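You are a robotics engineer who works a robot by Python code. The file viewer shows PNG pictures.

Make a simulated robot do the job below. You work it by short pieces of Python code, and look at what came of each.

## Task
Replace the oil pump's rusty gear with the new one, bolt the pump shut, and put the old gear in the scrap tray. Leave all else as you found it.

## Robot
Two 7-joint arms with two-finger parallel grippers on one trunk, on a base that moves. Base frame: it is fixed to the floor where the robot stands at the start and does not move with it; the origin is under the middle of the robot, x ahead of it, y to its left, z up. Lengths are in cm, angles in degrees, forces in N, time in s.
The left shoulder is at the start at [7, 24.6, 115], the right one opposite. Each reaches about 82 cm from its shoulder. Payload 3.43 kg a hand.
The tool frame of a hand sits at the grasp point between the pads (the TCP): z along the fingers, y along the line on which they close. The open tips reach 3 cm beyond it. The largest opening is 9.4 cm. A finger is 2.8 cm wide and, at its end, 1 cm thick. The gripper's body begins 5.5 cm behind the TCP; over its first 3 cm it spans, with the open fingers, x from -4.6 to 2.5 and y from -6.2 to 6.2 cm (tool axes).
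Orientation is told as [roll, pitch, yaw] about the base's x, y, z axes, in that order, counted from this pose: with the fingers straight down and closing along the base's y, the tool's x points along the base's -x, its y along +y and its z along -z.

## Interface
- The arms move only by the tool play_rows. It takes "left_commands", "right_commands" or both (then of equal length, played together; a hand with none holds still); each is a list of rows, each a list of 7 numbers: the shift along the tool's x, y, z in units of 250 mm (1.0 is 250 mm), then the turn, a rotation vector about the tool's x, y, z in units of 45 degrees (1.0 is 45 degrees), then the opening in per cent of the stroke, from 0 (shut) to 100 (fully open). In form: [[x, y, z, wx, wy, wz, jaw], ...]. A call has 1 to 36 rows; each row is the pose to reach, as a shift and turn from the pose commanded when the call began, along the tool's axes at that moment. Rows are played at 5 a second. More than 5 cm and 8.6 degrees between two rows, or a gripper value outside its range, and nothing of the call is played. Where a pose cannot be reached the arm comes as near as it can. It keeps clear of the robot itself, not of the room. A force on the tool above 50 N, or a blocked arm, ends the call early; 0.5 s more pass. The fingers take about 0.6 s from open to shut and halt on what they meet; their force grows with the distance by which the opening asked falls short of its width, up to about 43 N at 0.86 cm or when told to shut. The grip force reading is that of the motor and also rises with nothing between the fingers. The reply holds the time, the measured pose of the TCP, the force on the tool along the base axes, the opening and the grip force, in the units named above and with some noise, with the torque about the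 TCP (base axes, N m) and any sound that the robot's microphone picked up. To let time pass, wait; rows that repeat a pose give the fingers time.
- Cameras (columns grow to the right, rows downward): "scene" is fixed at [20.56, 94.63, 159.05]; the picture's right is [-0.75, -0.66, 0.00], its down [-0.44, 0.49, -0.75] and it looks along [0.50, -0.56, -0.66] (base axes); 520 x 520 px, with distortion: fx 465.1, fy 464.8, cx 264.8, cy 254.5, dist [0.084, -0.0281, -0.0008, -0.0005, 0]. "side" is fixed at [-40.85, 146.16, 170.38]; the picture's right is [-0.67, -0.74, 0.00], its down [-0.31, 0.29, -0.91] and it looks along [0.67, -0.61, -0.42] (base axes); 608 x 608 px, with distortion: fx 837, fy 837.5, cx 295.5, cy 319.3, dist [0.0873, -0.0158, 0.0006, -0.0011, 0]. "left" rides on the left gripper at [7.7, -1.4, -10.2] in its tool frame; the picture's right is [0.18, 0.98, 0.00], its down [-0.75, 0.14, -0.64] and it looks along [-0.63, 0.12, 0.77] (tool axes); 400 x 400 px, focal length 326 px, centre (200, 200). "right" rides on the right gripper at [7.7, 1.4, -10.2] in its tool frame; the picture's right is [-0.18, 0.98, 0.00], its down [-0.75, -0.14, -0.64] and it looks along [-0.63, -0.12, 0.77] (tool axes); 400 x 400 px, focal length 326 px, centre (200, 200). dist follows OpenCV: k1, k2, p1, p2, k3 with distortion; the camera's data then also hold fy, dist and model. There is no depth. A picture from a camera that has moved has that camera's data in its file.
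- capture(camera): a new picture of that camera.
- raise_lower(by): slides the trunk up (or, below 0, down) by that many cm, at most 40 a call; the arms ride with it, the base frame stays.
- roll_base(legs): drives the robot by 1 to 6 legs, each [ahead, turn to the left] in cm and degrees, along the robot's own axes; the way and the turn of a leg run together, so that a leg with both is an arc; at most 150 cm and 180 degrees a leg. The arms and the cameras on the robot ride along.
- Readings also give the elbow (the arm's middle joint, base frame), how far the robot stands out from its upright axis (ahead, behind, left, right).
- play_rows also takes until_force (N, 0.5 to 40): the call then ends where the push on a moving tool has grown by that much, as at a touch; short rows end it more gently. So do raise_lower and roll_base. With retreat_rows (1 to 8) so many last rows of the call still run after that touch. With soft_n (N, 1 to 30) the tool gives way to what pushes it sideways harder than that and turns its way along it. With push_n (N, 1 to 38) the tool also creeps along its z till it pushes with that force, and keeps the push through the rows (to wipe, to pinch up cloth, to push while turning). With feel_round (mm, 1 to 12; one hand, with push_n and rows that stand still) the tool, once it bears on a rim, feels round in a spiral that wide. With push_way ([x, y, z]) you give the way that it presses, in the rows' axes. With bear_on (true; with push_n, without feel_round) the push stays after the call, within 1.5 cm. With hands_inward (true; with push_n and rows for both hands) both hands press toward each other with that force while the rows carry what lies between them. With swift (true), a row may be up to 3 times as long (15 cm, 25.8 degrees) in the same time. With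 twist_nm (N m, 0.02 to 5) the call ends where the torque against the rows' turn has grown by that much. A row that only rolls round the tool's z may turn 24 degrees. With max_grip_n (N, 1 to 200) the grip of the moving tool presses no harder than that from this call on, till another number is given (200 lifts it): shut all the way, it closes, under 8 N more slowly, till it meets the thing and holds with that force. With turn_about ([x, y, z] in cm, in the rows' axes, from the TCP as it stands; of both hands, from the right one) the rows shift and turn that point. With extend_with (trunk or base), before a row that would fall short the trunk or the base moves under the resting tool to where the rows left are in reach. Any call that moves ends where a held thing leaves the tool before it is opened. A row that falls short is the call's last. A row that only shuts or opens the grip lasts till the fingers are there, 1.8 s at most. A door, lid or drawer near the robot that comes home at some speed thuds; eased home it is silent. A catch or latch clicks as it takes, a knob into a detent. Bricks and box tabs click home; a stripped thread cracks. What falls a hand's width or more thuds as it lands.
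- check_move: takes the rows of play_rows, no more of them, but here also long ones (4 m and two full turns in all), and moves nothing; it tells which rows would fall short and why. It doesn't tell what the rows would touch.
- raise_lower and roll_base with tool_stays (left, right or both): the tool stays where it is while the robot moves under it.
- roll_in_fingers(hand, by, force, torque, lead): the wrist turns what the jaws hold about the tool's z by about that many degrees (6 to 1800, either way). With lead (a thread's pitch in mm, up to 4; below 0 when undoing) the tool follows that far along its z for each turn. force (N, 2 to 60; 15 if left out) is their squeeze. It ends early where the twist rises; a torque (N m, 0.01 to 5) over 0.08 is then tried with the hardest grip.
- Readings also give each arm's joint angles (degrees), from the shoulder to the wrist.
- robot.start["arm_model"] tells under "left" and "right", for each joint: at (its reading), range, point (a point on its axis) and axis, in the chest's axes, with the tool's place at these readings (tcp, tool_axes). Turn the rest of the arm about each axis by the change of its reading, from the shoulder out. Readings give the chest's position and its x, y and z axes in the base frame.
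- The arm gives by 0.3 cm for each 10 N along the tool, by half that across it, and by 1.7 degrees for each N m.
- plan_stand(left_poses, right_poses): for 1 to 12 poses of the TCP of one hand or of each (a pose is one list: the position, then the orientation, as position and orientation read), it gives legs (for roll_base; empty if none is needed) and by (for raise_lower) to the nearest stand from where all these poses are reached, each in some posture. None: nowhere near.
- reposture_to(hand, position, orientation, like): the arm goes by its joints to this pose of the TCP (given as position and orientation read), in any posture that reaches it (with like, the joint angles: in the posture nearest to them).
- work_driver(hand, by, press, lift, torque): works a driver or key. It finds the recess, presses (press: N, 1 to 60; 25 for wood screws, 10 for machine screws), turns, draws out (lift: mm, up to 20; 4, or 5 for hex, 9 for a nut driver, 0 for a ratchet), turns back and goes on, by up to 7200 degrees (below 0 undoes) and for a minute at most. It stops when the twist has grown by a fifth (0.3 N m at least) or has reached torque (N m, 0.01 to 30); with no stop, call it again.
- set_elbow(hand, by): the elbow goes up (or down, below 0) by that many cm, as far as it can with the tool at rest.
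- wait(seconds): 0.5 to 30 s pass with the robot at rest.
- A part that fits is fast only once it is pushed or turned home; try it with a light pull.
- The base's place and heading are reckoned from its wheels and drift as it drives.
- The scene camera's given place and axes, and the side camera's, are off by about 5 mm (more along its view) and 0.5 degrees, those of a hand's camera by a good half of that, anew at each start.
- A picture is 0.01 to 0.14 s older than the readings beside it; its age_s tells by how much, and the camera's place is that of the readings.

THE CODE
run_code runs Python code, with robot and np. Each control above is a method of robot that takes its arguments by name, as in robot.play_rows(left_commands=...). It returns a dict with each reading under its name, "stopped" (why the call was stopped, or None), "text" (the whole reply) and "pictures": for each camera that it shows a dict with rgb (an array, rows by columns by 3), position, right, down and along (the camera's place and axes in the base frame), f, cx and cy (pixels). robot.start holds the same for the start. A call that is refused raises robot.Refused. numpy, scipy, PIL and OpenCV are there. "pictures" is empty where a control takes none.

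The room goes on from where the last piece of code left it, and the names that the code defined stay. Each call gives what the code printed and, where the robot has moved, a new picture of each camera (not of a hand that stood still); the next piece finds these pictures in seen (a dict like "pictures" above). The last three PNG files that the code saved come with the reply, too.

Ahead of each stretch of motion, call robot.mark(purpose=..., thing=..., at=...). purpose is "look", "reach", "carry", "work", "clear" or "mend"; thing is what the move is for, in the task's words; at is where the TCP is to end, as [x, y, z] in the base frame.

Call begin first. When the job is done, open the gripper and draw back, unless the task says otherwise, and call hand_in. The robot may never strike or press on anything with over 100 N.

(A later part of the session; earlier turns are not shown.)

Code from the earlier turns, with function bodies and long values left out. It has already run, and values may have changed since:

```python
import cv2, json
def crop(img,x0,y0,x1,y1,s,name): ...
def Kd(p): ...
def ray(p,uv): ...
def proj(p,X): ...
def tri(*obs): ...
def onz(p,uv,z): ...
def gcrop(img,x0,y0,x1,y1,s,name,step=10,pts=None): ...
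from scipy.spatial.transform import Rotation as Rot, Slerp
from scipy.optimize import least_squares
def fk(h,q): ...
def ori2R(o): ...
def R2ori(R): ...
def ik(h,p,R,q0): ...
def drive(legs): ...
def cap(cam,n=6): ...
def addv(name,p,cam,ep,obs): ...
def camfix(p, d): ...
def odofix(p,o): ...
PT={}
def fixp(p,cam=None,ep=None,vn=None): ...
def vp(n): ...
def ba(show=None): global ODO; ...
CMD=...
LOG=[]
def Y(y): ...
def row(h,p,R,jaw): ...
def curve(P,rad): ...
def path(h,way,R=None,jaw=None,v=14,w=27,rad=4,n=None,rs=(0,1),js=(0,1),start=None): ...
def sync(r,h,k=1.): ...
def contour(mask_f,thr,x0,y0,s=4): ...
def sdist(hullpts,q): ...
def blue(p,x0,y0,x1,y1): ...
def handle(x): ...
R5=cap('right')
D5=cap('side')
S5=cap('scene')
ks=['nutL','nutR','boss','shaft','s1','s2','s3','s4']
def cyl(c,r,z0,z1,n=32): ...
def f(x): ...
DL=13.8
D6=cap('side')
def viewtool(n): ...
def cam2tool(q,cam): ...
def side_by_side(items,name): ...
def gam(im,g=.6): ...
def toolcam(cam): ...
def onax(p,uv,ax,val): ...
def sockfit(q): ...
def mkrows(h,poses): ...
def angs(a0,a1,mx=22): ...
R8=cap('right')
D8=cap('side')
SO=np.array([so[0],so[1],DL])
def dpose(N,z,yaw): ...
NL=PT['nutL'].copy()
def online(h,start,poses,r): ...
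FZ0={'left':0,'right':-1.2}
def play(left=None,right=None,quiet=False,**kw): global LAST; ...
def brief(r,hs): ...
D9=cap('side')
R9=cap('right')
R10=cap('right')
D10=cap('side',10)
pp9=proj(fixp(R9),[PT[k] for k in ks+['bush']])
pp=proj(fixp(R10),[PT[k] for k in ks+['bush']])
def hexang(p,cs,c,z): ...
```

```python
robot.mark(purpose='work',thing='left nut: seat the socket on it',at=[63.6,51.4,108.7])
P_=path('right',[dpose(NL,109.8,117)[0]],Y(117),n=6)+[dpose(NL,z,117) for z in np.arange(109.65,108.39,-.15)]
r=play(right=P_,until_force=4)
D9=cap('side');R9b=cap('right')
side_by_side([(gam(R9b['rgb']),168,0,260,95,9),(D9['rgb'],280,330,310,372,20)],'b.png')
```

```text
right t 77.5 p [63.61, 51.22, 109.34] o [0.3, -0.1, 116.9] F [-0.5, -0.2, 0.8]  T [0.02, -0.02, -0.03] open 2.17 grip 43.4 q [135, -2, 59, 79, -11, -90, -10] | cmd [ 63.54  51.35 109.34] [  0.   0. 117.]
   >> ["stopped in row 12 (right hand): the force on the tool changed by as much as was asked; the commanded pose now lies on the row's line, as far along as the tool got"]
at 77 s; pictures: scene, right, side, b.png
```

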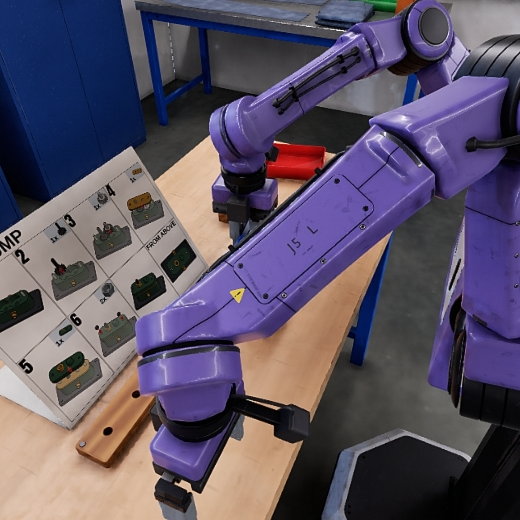

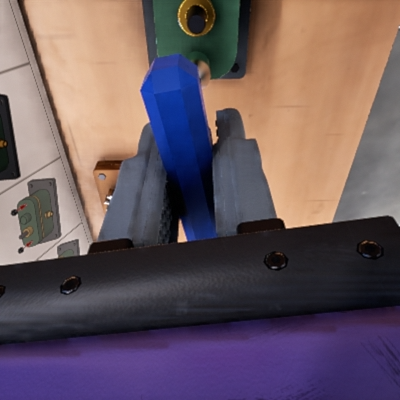

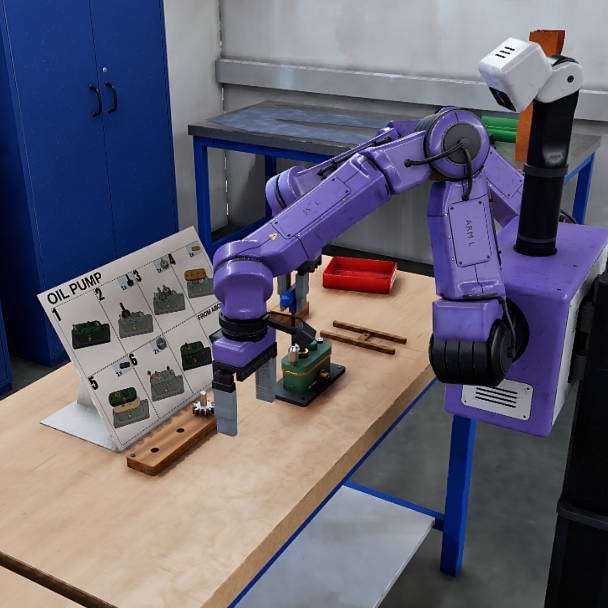

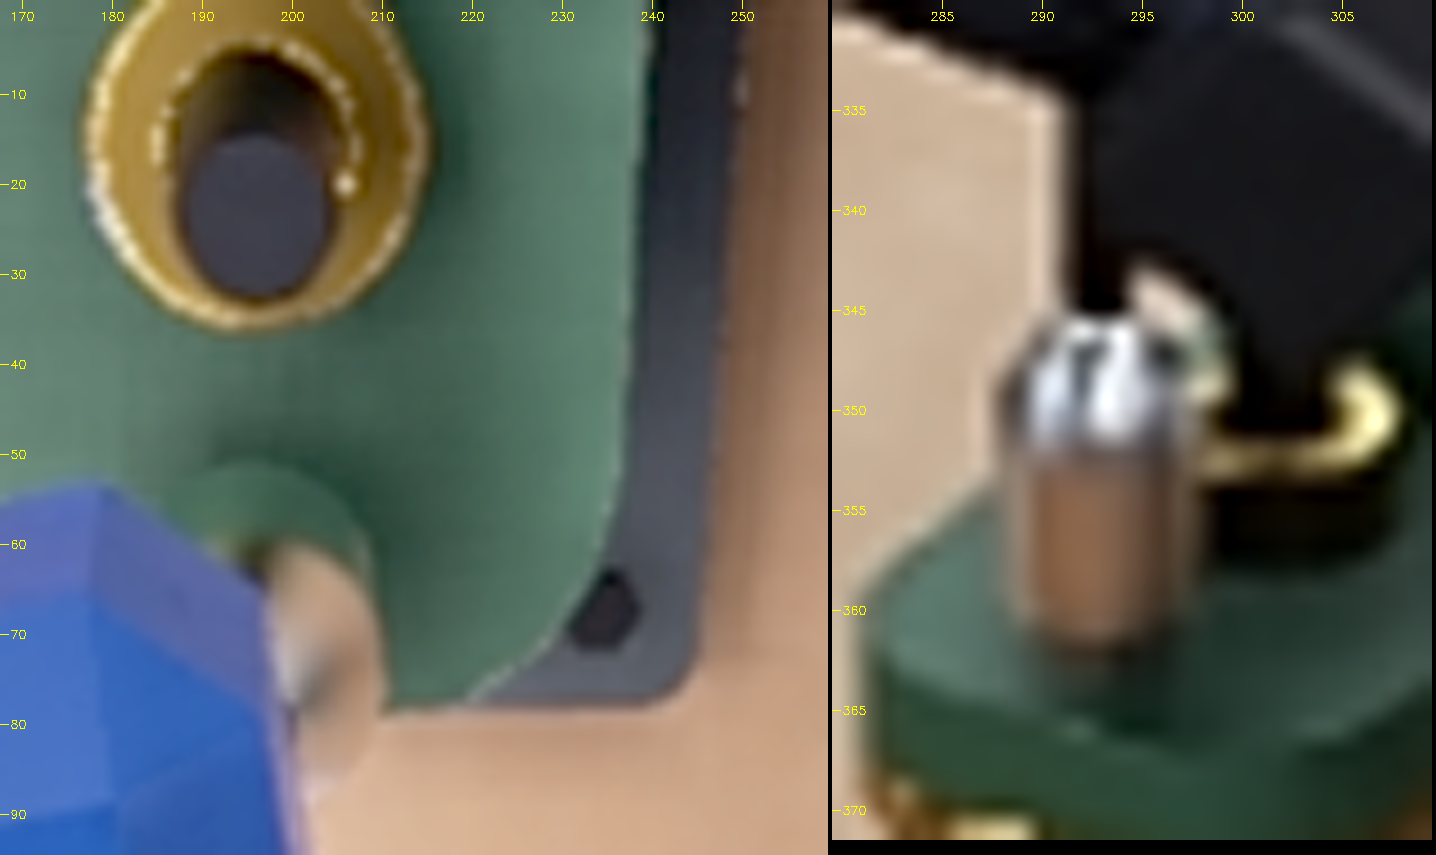

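```python
from scipy.ndimage import map_coordinates, gaussian_filter
def gmag(im,s=.6):
    im=np.log(im.astype(float)+20)
    return np.sqrt(sum(gaussian_filter(im[...,c],s,order=o)**2 for c in range(3) for o in((0,1),(1,0))))
GM=np.mean([np.minimum(gmag(p['rgb']),.35) for p in (R8,R9,R10,R9b)],0)
vis=np.repeat((np.clip(GM/.35,0,1)*255).astype(np.uint8)[...,None],3,2)
tc=toolcam('right')
# edge points along the predicted outline
def edgepts(G,P,c,w=2.):
    out=[]
    for q in P:
        n=(q-c)/np.linalg.norm(q-c);t=np.linspace(-w,w,41);xy=q+t[:,None]*n
        g=map_coordinates(G,[xy[:,1],xy[:,0]],order=3);out.append(xy[np.argmax(g)])
    return np.array(out)
a=np.radians(np.linspace(-35,75,16));P1=proj(tc,np.c_[SO[0]+.95*np.cos(a),SO[1]+.95*np.sin(a),np.full(16,13.8)]);E1=edgepts(GM,P1,proj(tc,SO)[0])
X=np.array([onax(tc,e,2,13.8) for e in E1]);s=least_squares(lambda x:np.linalg.norm(X[:,:2]-x[:2],axis=1)-x[2],[0,0,1],loss='soft_l1',f_scale=.02);print(s.x.round(3),s.fun.round(3))
for rr in(.9,.95,1.0):print(rr,least_squares(lambda x:np.linalg.norm(X[:,:2]-x[:2],axis=1)-rr,[0,0]).x.round(3))
side_by_side([(vis,175,42,220,92,18,E1),(D5['rgb'],298,284,318,310,30)],'a.png')
print(D5['rgb'][295:298,300:316].mean(0).round(0).T)
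print(S5['rgb'][216:221,249:266].mean(0).round(0).T)
print(np.linalg.norm(np.diff(proj(fixp(D5),[[73,39,101],np.array([73,39,101])+D5['right']]),axis=0)),np.linalg.norm(np.diff(proj(fixp(S5),[[73,39,101],np.array([73,39,101])+S5['right']]),axis=0)))
side_by_side([(D8['rgb'],280,300,310,372,12),(D10['rgb'],280,300,310,372,12),(D9['rgb'],280,300,310,372,12),(D6['rgb'],280,300,310,372,12)],'b.png')
```

```text
[-0.013 -0.09   0.995] [-0.014  0.005  0.003  0.002  0.006 -0.003  0.001  0.005  0.001 -0.004
 -0.009 -0.001 -0.001 -0.002 -0.003  0.01 ]
0.9 [ 0.091 -0.051]
0.95 [ 0.036 -0.071]
1.0 [-0.018 -0.092]
[[211. 213. 209. 113. 110. 133. 115. 187. 220. 179. 122. 105. 180. 204.
  203. 203.]
 [187. 190. 189.  98. 101. 129. 116. 189. 223. 181. 120.  95. 160. 177.
  174. 174.]
 [161. 167. 172.  89.  98. 129. 117. 193. 229. 191. 127.  91. 143. 151.
  145. 145.]]
[[ 97. 109. 127. 141. 122. 124. 119.  96.  93.  92.  94.  78. 125. 212.
  209. 178. 152.]
 [ 62.  73.  91. 107.  93. 100.  99.  81.  82.  79.  78.  57.  99. 183.
  180. 154. 134.]
 [ 43.  53.  70.  88.  77.  87.  89.  73.  76.  74.  72.  48.  85. 165.
  162. 140. 125.]]
4.874895677728232 4.867299851119181
at 77 s; pictures: a.png, b.png
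```

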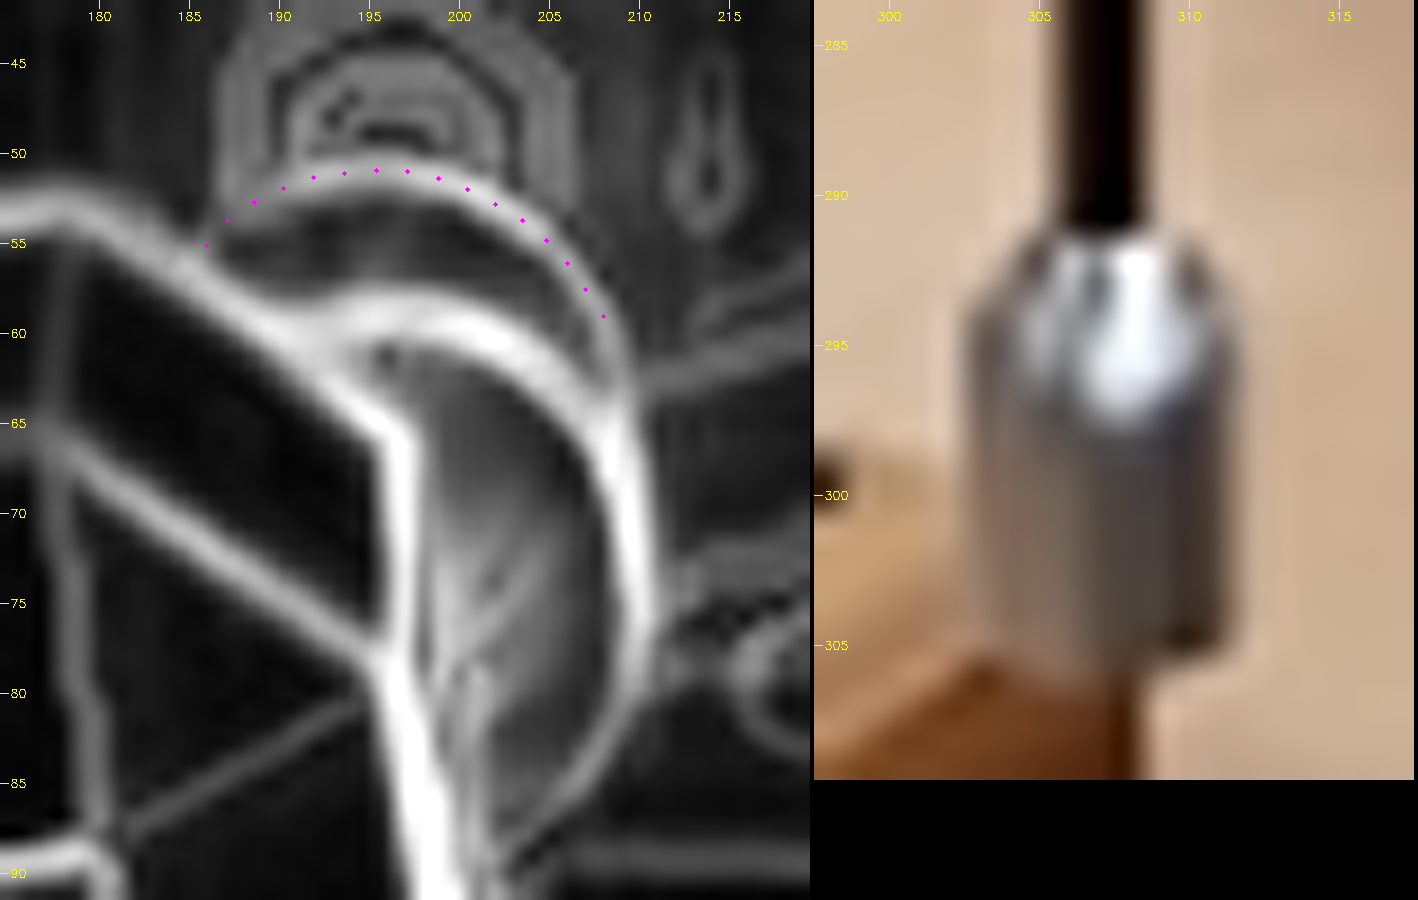

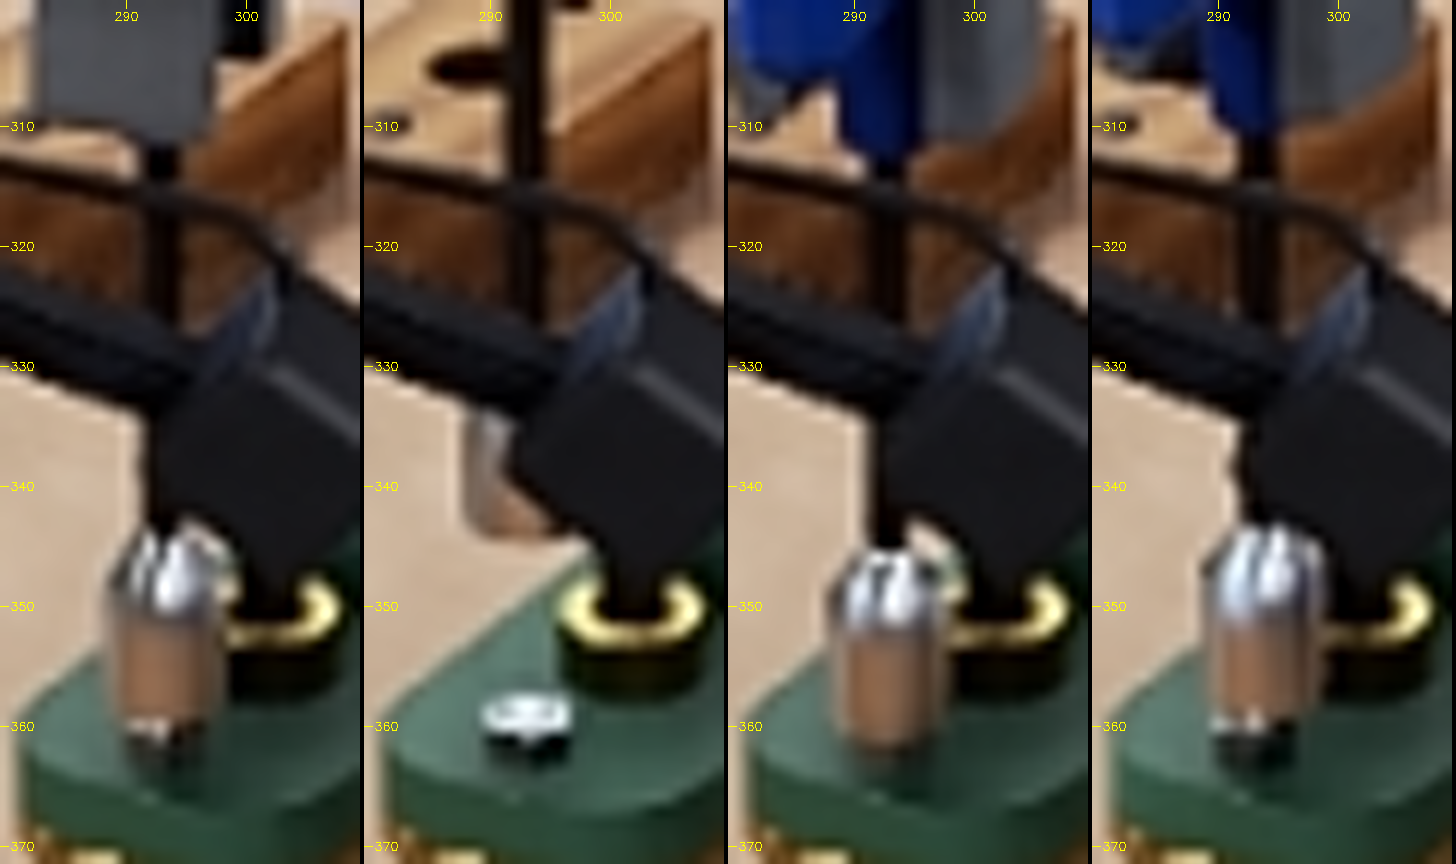

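```python
addv('R9b',R9b,'right',1,{'shaft':(195.9,23.4),'bush':(196.2,15.4),'s2':(234.2,67.3)})
ba(['nutL','nutR'])
def sock(E):
    tc=toolcam('right');X=np.array([onax(tc,e,2,DL) for e in E])
    return np.r_[least_squares(lambda x:np.linalg.norm(X[:,:2]-x[:2],axis=1)-.99,[0,0]).x,DL]
SO=sock(E1);print(SO)
for n in('R8','R9','R10','R9b'):
    p,R=viewtool(n);tip=p+R@SO;print(n,p.round(2),R2ori(R).round(2),'nut-tip',(PT['nutL']-tip).round(3),proj(fixp(D9),tip).round(1))
err=PT['nutL']-tip;err[2]=0
c=CMD['right'];AIM=c[0]+c[1]@SO+err;print('aim',AIM,NL)
P_=[dpose(AIM,109.65,117),dpose(AIM,109.7,125),dpose(AIM,109.7,133),dpose(AIM,109.7,141),dpose(AIM,109.7,146)]+[dpose(AIM,z,146) for z in np.arange(109.6,108.39,-.15)]
r=play(right=P_[:5],quiet=True)
r=play(right=P_[5:],until_force=5)
D9=cap('side');R9c=cap('right')
side_by_side([(gam(R9c['rgb']),168,0,260,95,9),(D9['rgb'],280,330,310,372,20)],'b.png')
```

```text
cost 17.1 odo [-0.33  0.27  0.49]
scene [ 0.04  0.12  0.74 -0.08 -0.31 -0.18] [0.3  0.28 0.34 0.16 0.18 0.23]
side [-0.17  0.15  0.01 -0.01  0.17  0.21] [0.42 0.38 0.55 0.14 0.16 0.23]
left [ 0.23 -0.01  0.12  0.04  0.24 -0.09] [0.21 0.2  0.34 0.25 0.26 0.28]
right [ 0.15  0.16 -0.21 -0.4   0.19  0.04] [0.06 0.16 0.19 0.13 0.11 0.09]
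nutL [63.59 51.37 95.4 ] [0.03 0.03 0.24]
nutR [66.6  41.63 95.36] [0.03 0.04 0.24]
[-9.69042352e-03 -8.96986391e-02  1.38000000e+01]
R8 [ 63.52  51.48 109.66] [-0.17 -0.04 29.95] nut-tip [-0.007 -0.009 -0.46 ] [[293.  357.2]]
R9 [ 63.6   51.29 109.36] [ 0.13 -0.31 99.66] nut-tip [-0.053 -0.009 -0.158] [[292.8 358.5]]
R10 [ 63.58  51.33 112.8 ] [ 9.000e-02 -1.400e-01  9.971e+01] nut-tip [-0.049 -0.016 -3.597] [[292.7 342.5]]
R9b [ 63.66  51.34 109.28] [ 1.9000e-01 -3.0000e-02  1.1693e+02] nut-tip [-0.1   -0.004 -0.079] [[292.7 358.8]]
aim [63.51161797 51.39910986 95.53875   ] [63.59328363 51.36600057 95.41437825]
right t 80.7 p [63.45, 51.4, 109.42] o [0.2, -0.2, 146.0] F [0.0, -0.9, 0.9]  T [0.02, -0.05, 0.01] open 2.17 grip 43.1 q [130, 1, 65, 80, -16, -94, -34] | cmd [ 63.47  51.32 109.42] [  0.   0. 146.]
   >> ["stopped in row 6 (right hand): the force on the tool changed by as much as was asked; the commanded pose now lies on the row's line, as far along as the tool got"]
at 81 s; pictures: scene, right, side, b.png
```

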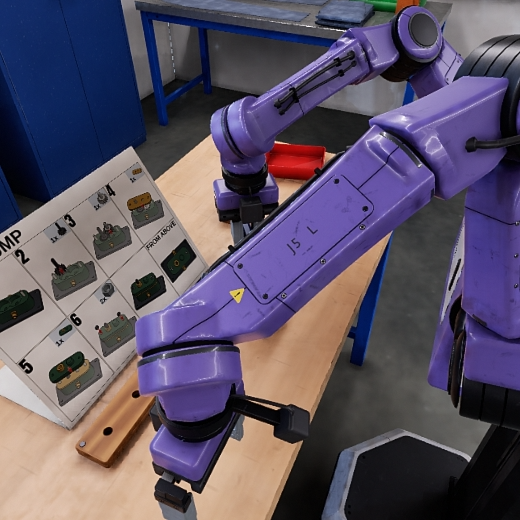

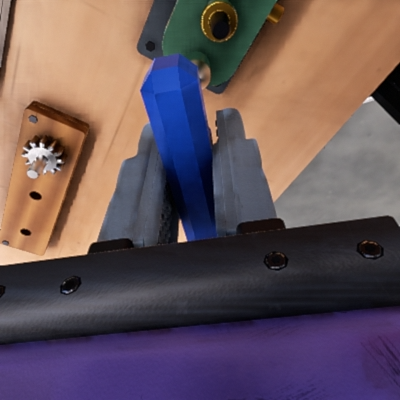

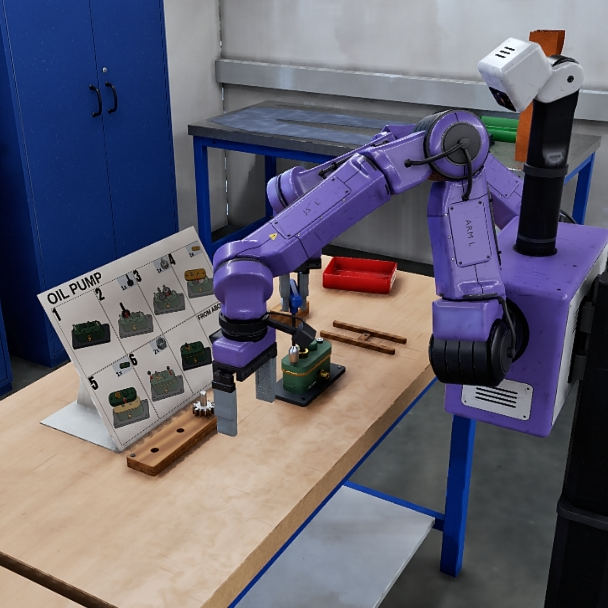

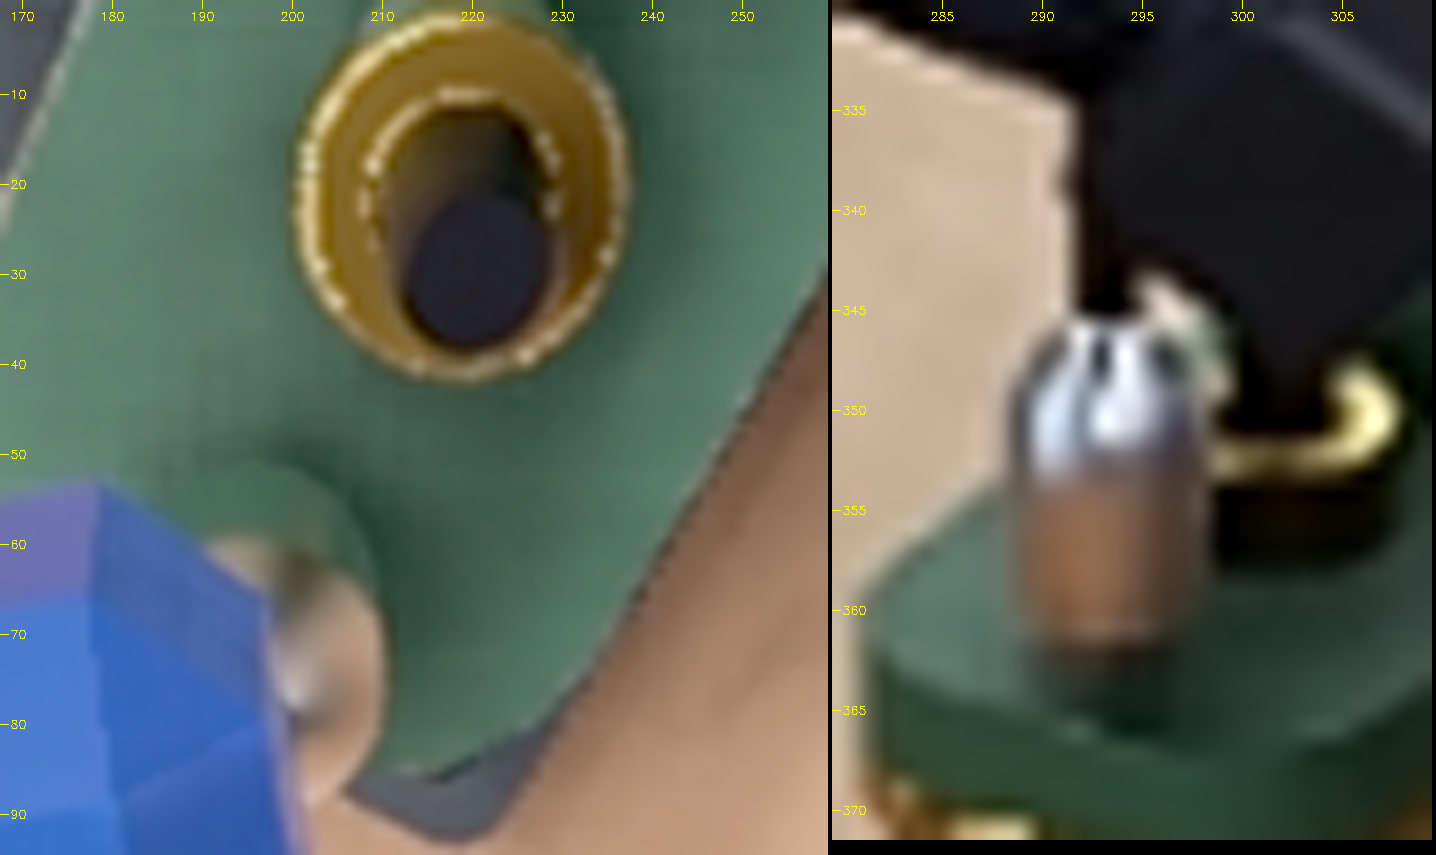

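```python
def tiperr(p,obs,N):
    # adjust this one view to known points, then compare the socket's mouth with the nut
    ks_=list(obs)
    def f(d):return np.r_[d/np.array([.05,.05,.05,.06,.06,.06]),((proj(fixp(p,vn=d),[PT[k] for k in ks_])-np.array([obs[k] for k in ks_]))/.3).ravel()]
    d=least_squares(f,np.zeros(6)).x;t,R=cam2tool(camfix(p,d),p['cam']);tip=t+R@SO
    print('tool',t.round(2),R2ori(R).round(2),'nut-tip',(N-tip).round(3));return N-tip
tiperr(R9c,{'shaft':(220.5,29.6),'bush':(218.7,21.2)},PT['nutL'])
P_=[dpose(AIM,109.7,146),dpose(AIM,109.8,138),dpose(AIM,109.8,130),dpose(AIM,109.8,122),dpose(AIM,109.8,116)]+[dpose(AIM,z,116) for z in np.arange(109.65,108.39,-.15)]
r=play(right=P_[:5],quiet=True)
r=play(right=P_[5:],until_force=7)
D9=cap('side');R9d=cap('right')
side_by_side([(gam(R9d['rgb']),168,0,260,95,9),(D9['rgb'],280,330,310,372,20)],'b.png')
```

```text
tool [ 63.54  51.3  109.43] [3.0000e-02 2.0000e-02 1.4594e+02] nut-tip [ 0.008  0.    -0.228]
right t 84.9 p [63.53, 51.36, 108.62] o [0.0, -0.1, 116.2] F [0.9, -0.3, 1.1]  T [0.04, -0.03, 0.0] open 2.17 grip 42.8 q [136, -3, 57, 80, -10, -87, -11] | cmd [ 63.44  51.35 108.62] [  0.   0. 116.]
   >> ["stopped in row 9 (right hand): the force on the tool changed by as much as was asked; the commanded pose now lies on the row's line, as far along as the tool got"]
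at 85 s; pictures: scene, right, side, b.png
```

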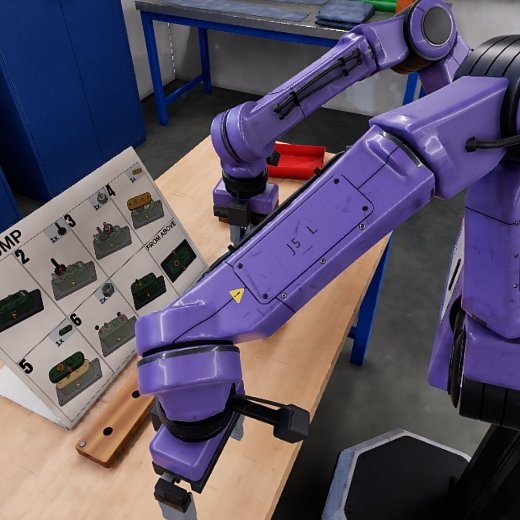

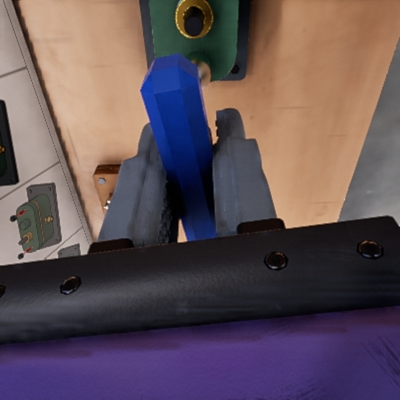

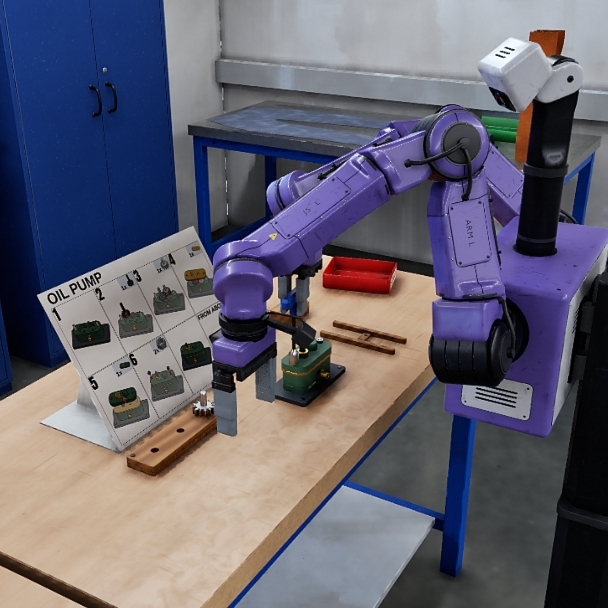

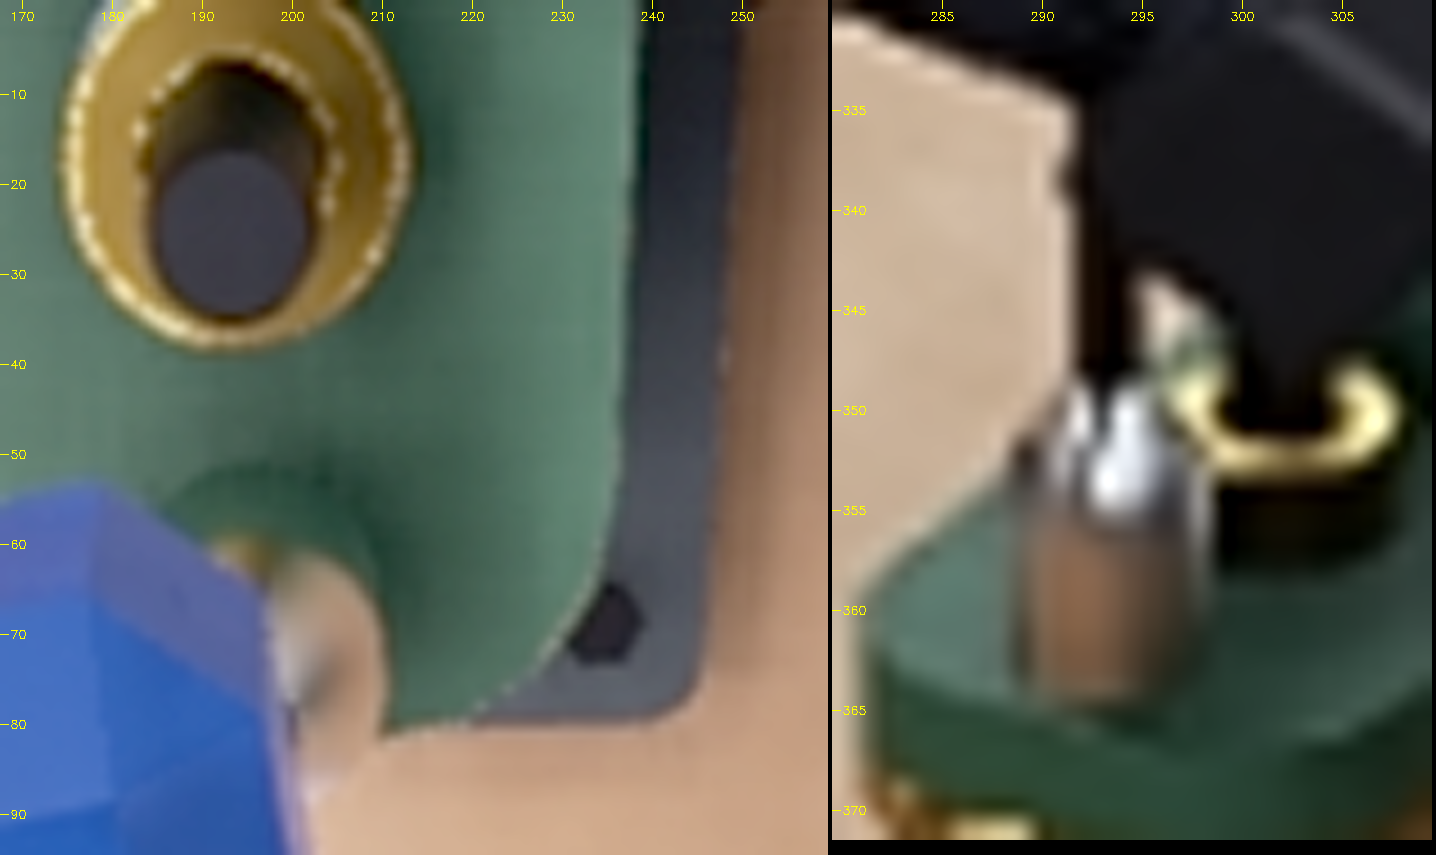

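```python
tiperr(R9d,{'shaft':(193.3,25.4),'bush':(193.7,17)},PT['nutL'])
PITCH=.125;ZC=108.62   # TCP height with the socket's mouth on the cover
RISE={'L':.10,'R':0.}
def stroke(k,aim,a0,a1,back=None,slack=3):
    sg=np.sign(a1-a0);r0=RISE[k]
    P_=[dpose(aim,ZC+.1+r0+(a-a0)/360*PITCH,a) for a in angs(a0,a1+sg*slack,20)]
    RISE[k]=r0+(a1-a0)/360*PITCH;top=ZC+.65+RISE[k]+.45
    P_+=[dpose(aim,ZC+.1+RISE[k]+.15,a1),dpose(aim,top-.15,a1),dpose(aim,top,a1)]
    if back is not None:P_+=[dpose(aim,top,a) for a in angs(a1,back,23.5)]
    return P_
def seat(k,aim,a,F=7):
    z0=CMD['right'][0][2];z1=ZC+RISE[k]+.08
    r=play(right=[dpose(aim,z,a) for z in np.linspace(z0,z1,max(3,int((z0-z1)/.2)+1))[1:]],until_force=F,quiet=True)
    ok=r['right_position'][2]<ZC+RISE[k]+.35
    print('seat',ok,r['right_position'],r['right_orientation'],r['right_ft_force'],'rise',round(RISE[k],3));return ok
robot.mark(purpose='work',thing='left nut: undo it with the nut driver',at=[63.6,51.4,108.8])
r=play(right=stroke('L',AIM,116,276,36))
D11=cap('side');R11=cap('right')
pp=proj(fixp(R11),[PT[k] for k in ks+['bush']])
side_by_side([(gam(R11['rgb']),40,20,240,110,6,pp),(D11['rgb'],280,330,310,372,14)],'b.png')
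```

```text
tool [ 63.54  51.3  108.66] [ 1.0000e-02 -1.7000e-01  1.1609e+02] nut-tip [ 0.002 -0.017  0.546]
Traceback (most recent call last):
  File "code33", line 18, in <module>
    r=play(right=stroke('L',AIM,116,276,36))
  File "code26", line 19, in play
    r=robot.play_rows(**{h+'_commands':mkrows(h,d[h]) for h in d},**kw)
Refused: row 1 steps farther than a row can; nothing moved
at 85 s; pictures: scene, side
```

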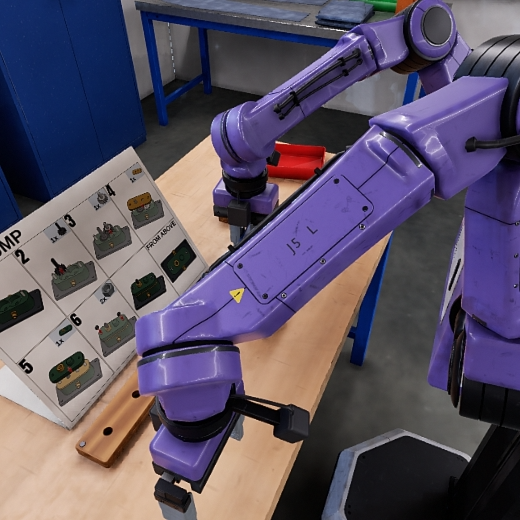

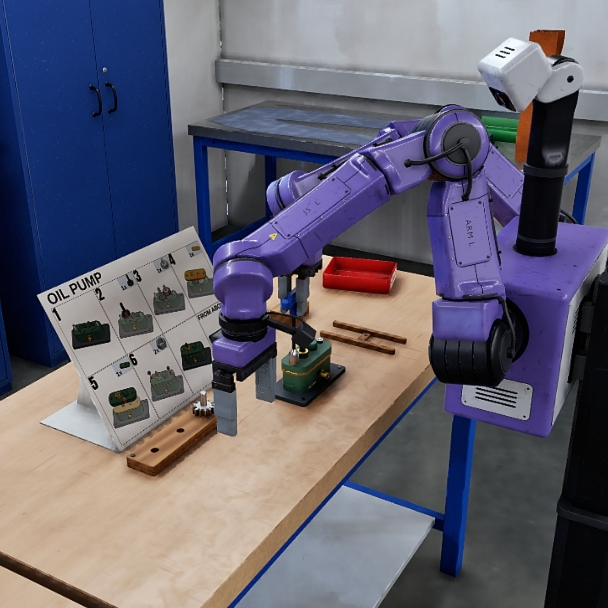

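```python
RISE={'L':.10,'R':0.};PURE=False
def rolls(aim,z0,z1,a0,a1,mx):
    A=angs(a0,a1,mx)
    if PURE:
        p=dpose(aim,z0,a0)[0];return [(p,Y(a),0) for a in A]
    return [dpose(aim,z0+(z1-z0)*(a-a0)/(a1-a0),a) for a in A]
def stroke(k,aim,a0,a1,back=None,slack=3,lift=True):
    sg=np.sign(a1-a0);r0=RISE[k];r1=r0+(a1-a0)/360*PITCH
    P_=[dpose(aim,ZC+.1+r0,a0+sg*6)]+rolls(aim,ZC+.1+r0,ZC+.1+r1,a0+sg*6,a1+sg*slack,21)
    top=ZC+.65+r1+.45
    if lift:P_+=[dpose(aim,ZC+.1+r1+.15,a1),dpose(aim,top-.15,a1),dpose(aim,top,a1)]
    if back is not None:P_+=rolls(aim,top,top,a1,back,23.5)+([dpose(aim,top,back)] if PURE else [])
    r=play(right=P_);RISE[k]=r1;return r
try: r=stroke('L',AIM,116,276,36)
except robot.Refused as e:
    print(e);PURE=True;r=stroke('L',AIM,116,276,36)
D11=cap('side');R11=cap('right')
pp=proj(fixp(R11),[PT[k] for k in ks+['bush']])
side_by_side([(gam(R11['rgb']),40,20,240,110,6,pp),(D11['rgb'],280,330,310,372,14)],'b.png')
```

```text
right t 90.4 p [63.41, 51.49, 109.86] o [0.1, -0.1, 36.2] F [-0.1, -0.5, -0.2]  T [0.03, -0.02, 0.01] open 2.17 grip 43.0 q [149, -13, 42, 80, 11, -82, 54] | cmd [ 63.45  51.47 109.88] [ 0.  0. 36.]
at 90 s; pictures: scene, right, side, b.png
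```

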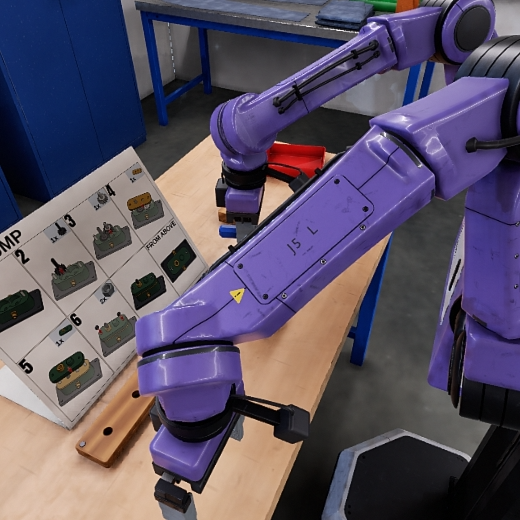

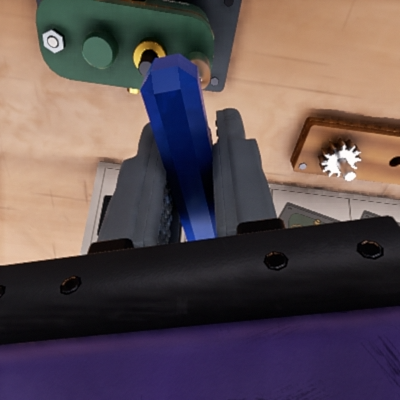

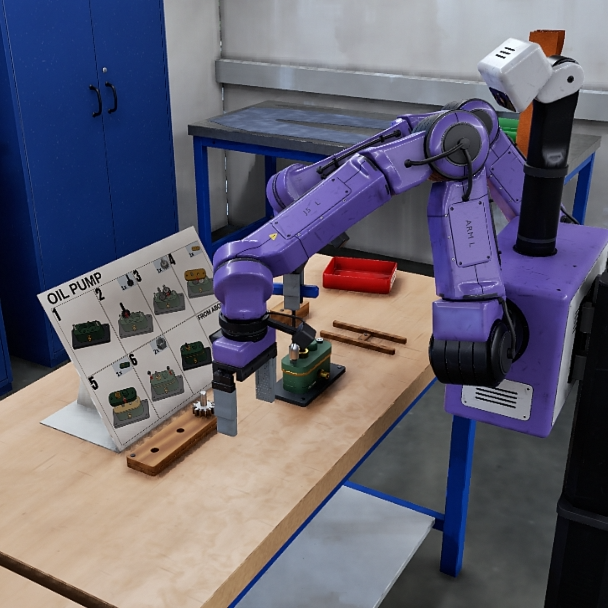

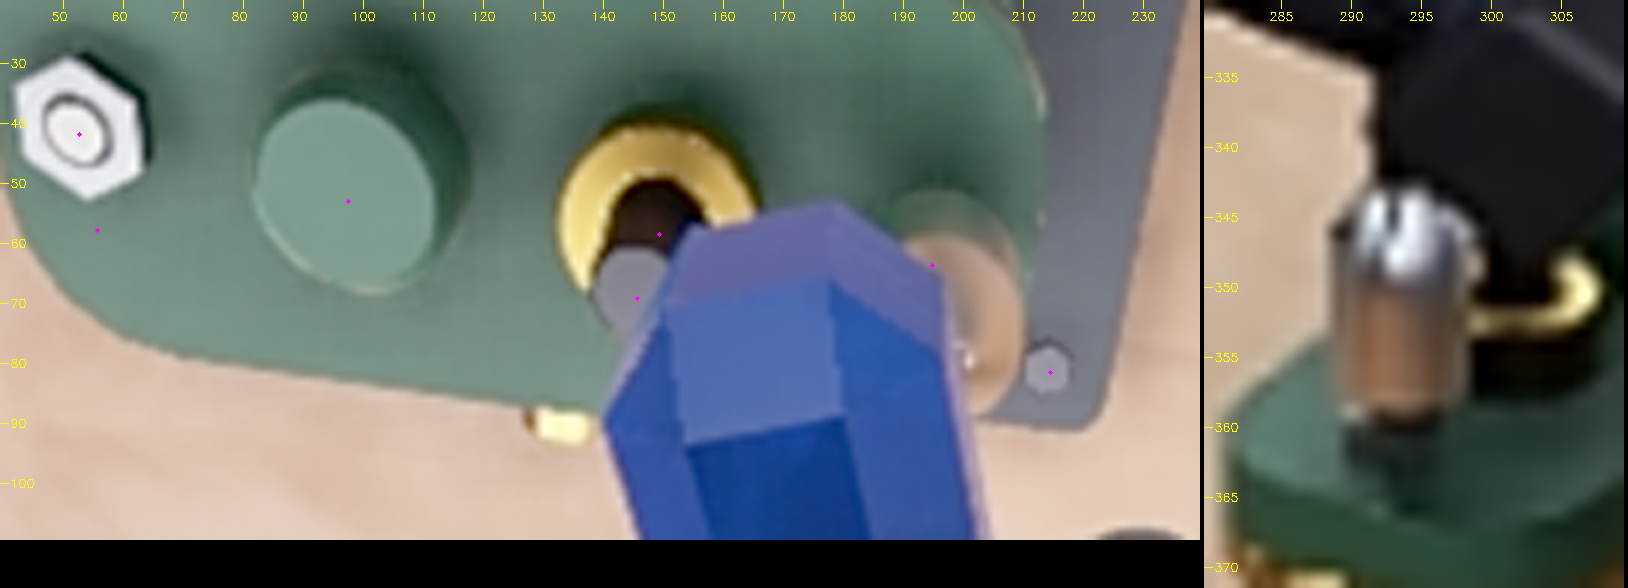

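```python
DM=np.zeros((400,400),np.uint8)
cv2.fillPoly(DM,[np.array([(152,53),(180,47),(197,46),(212,55),(215,80),(212,104),(242,104),(262,135),(285,215),(400,205),(400,400),(0,400),(0,255),(90,235),(120,155),(142,118),(135,88)])],1)
def circ(p,c,r,mask=None,w=2.5,free=False,n=60,show=None):
    q=fixp(p);G=gmag(p['rgb']);a=np.linspace(0,2*np.pi,n,endpoint=False)
    P=proj(q,np.c_[c[0]+r*np.cos(a),c[1]+r*np.sin(a),np.full(n,c[2])]);c0=proj(q,c)[0]
    ok=(P.min(1)>3)&(P.max(1)<p['rgb'].shape[0]-4);P=P[ok]
    if mask is not None:P=P[mask[P[:,1].round().astype(int),P[:,0].round().astype(int)]==0]
    if len(P)<n*.5:return None
    E=edgepts(G,P,c0,w);X=np.array([onz(q,e,c[2]) for e in E])
    if show is not None:show+=list(E)
    s=least_squares(lambda x:np.linalg.norm(X[:,:2]-x[:2],axis=1)-(x[2] if free else r),[c[0],c[1]]+[r]*free,loss='cauchy',f_scale=.02)
    return proj(q,[s.x[0],s.x[1],c[2]])[0],s.x,np.mean(np.abs(s.fun)<.03)
for n,p in(('R8',R8),('R9',R9),('R9b',R9b),('R9c',R9c),('R9d',R9d),('R11',R11),('R5',R5)):
    for k,rr in(('boss',1.0),('bush',1.2),('shaft',.5)):
        o=circ(p,PT[k],rr,DM,free=True)
        if o:print(n,k,o[0].round(1),o[1].round(3),round(o[2],2))
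print(PT['boss'],PT['bush'],PT['shaft'])
e=tiperr(R11,{'nutR':(52.4,40.8),'boss':(97,52.2),'s1':(214,81)},PT['nutL'])
```

```text
R8 boss [98.4 63.8] [65.656 44.823  1.053] 0.65
R8 bush [150.7  64.3] [64.576 48.323  1.232] 0.83
R9 bush [180.4  17.8] [64.497 48.278  1.212] 0.74
R9 shaft [178.8  26.7] [64.512 48.31   0.521] 0.68
R9b bush [195.9  16.1] [64.553 48.234  1.22 ] 0.79
R9b shaft [196.   24.3] [64.545 48.246  0.522] 0.73
R9c bush [220.3  22. ] [64.535 48.264  1.153] 0.54
R9c shaft [220.4  30.3] [64.61  48.335  0.512] 0.47
R9d bush [193.6  17.6] [64.597 48.303  1.219] 0.76
R9d shaft [193.1  26.4] [64.603 48.323  0.522] 0.72
R11 boss [96.9 52.5] [65.64  44.757  1.056] 0.68
R11 bush [149.9  58.9] [64.552 48.257  1.213] 0.8
R5 boss [267.8 122.5] [65.563 44.809  1.054] 0.67
R5 bush [268.  151.5] [64.64  48.142  1.129] 0.41
R5 shaft [272.8 163.4] [64.534 48.106  0.514] 0.53
[65.64761085 44.80434354 96.19140263] [64.54953001 48.21013362 95.86387191] [64.55608726 48.21555589 98.05531549]
tool [ 63.43  51.46 109.92] [ 0.05 -0.14 36.21] nut-tip [ 0.082 -0.052 -0.716]
at 90 s; pictures: none, as the robot has not moved
```

```python
AIML=AIM+[.08,-.055,0]
if seat('L',AIML,36):
    stroke('L',AIML,36,276,36)
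D11=cap('side');R11=cap('right')
pp=proj(fixp(R11),[PT[k] for k in ks+['bush']])
side_by_side([(gam(R11['rgb']),40,20,240,110,6,pp),(D11['rgb'],280,330,310,372,14)],'b.png')
```

```text
seat True [63.53, 51.23, 108.78] [0.1, -0.1, 36.2] [0.7, -0.3, -1.0] rise 0.156
right t 98.2 p [63.55, 51.26, 109.92] o [0.0, 0.0, 36.1] F [1.3, 0.4, -0.6]  T [-0.02, 0.0, 0.02] open 2.17 grip 43.2 q [148, -12, 43, 79, 10, -83, 55] | cmd [ 63.53  51.41 109.96] [ 0.  0. 36.]
at 98 s; pictures: scene, side, b.png
```

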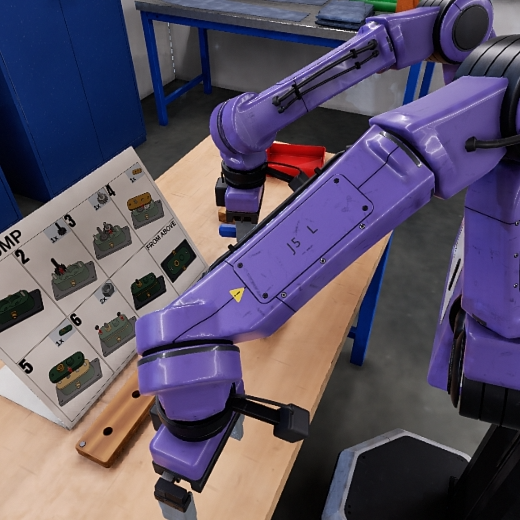

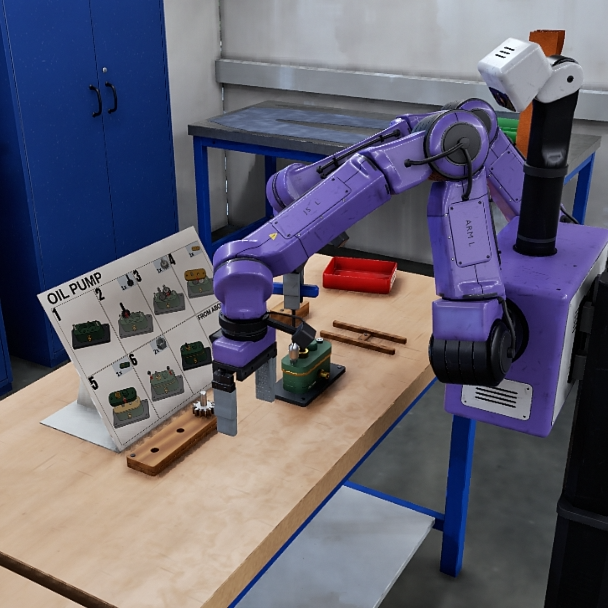

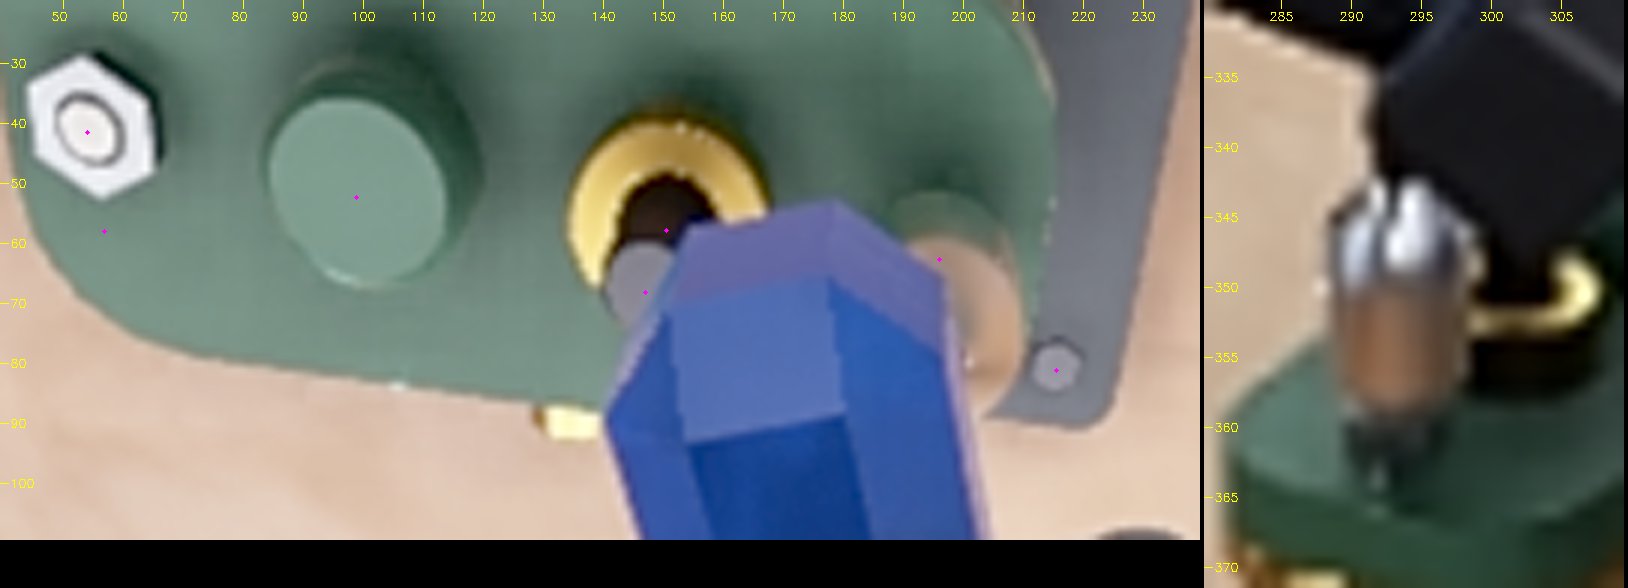

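```python
AIML=AIML+[-.01,.02,0]
DS=[D11]
for i in range(2):
    if not seat('L',AIML,36):break
    stroke('L',AIML,36,276,36);DS.append(cap('side',10))
side_by_side([(gam(d['rgb']),283,348,303,372,18) for d in [D5,D8]+DS],'b.png')
```

```text
seat True [63.46, 51.42, 109.02] [0.0, 0.0, 36.1] [-0.6, 0.7, -0.4] rise 0.239
right t 106.0 p [63.43, 51.38, 110.14] o [0.2, -0.1, 36.0] F [-0.4, 0.4, -1.6]  T [-0.03, -0.02, -0.04] open 2.17 grip 42.9 q [149, -12, 43, 79, 10, -83, 55] | cmd [ 63.52  51.43 110.04] [ 0.  0. 36.]
seat True [63.32, 51.42, 109.11] [0.2, -0.1, 36.1] [0.1, -0.5, -0.6] rise 0.322
right t 113.9 p [63.63, 51.27, 110.15] o [0.3, 0.0, 35.8] F [1.1, 0.1, -1.7]  T [0.02, 0.03, -0.03] open 2.17 grip 42.9 q [149, -12, 42, 79, 11, -83, 54] | cmd [ 63.52  51.43 110.13] [ 0.  0. 36.]
at 114 s; pictures: scene, side, b.png
```

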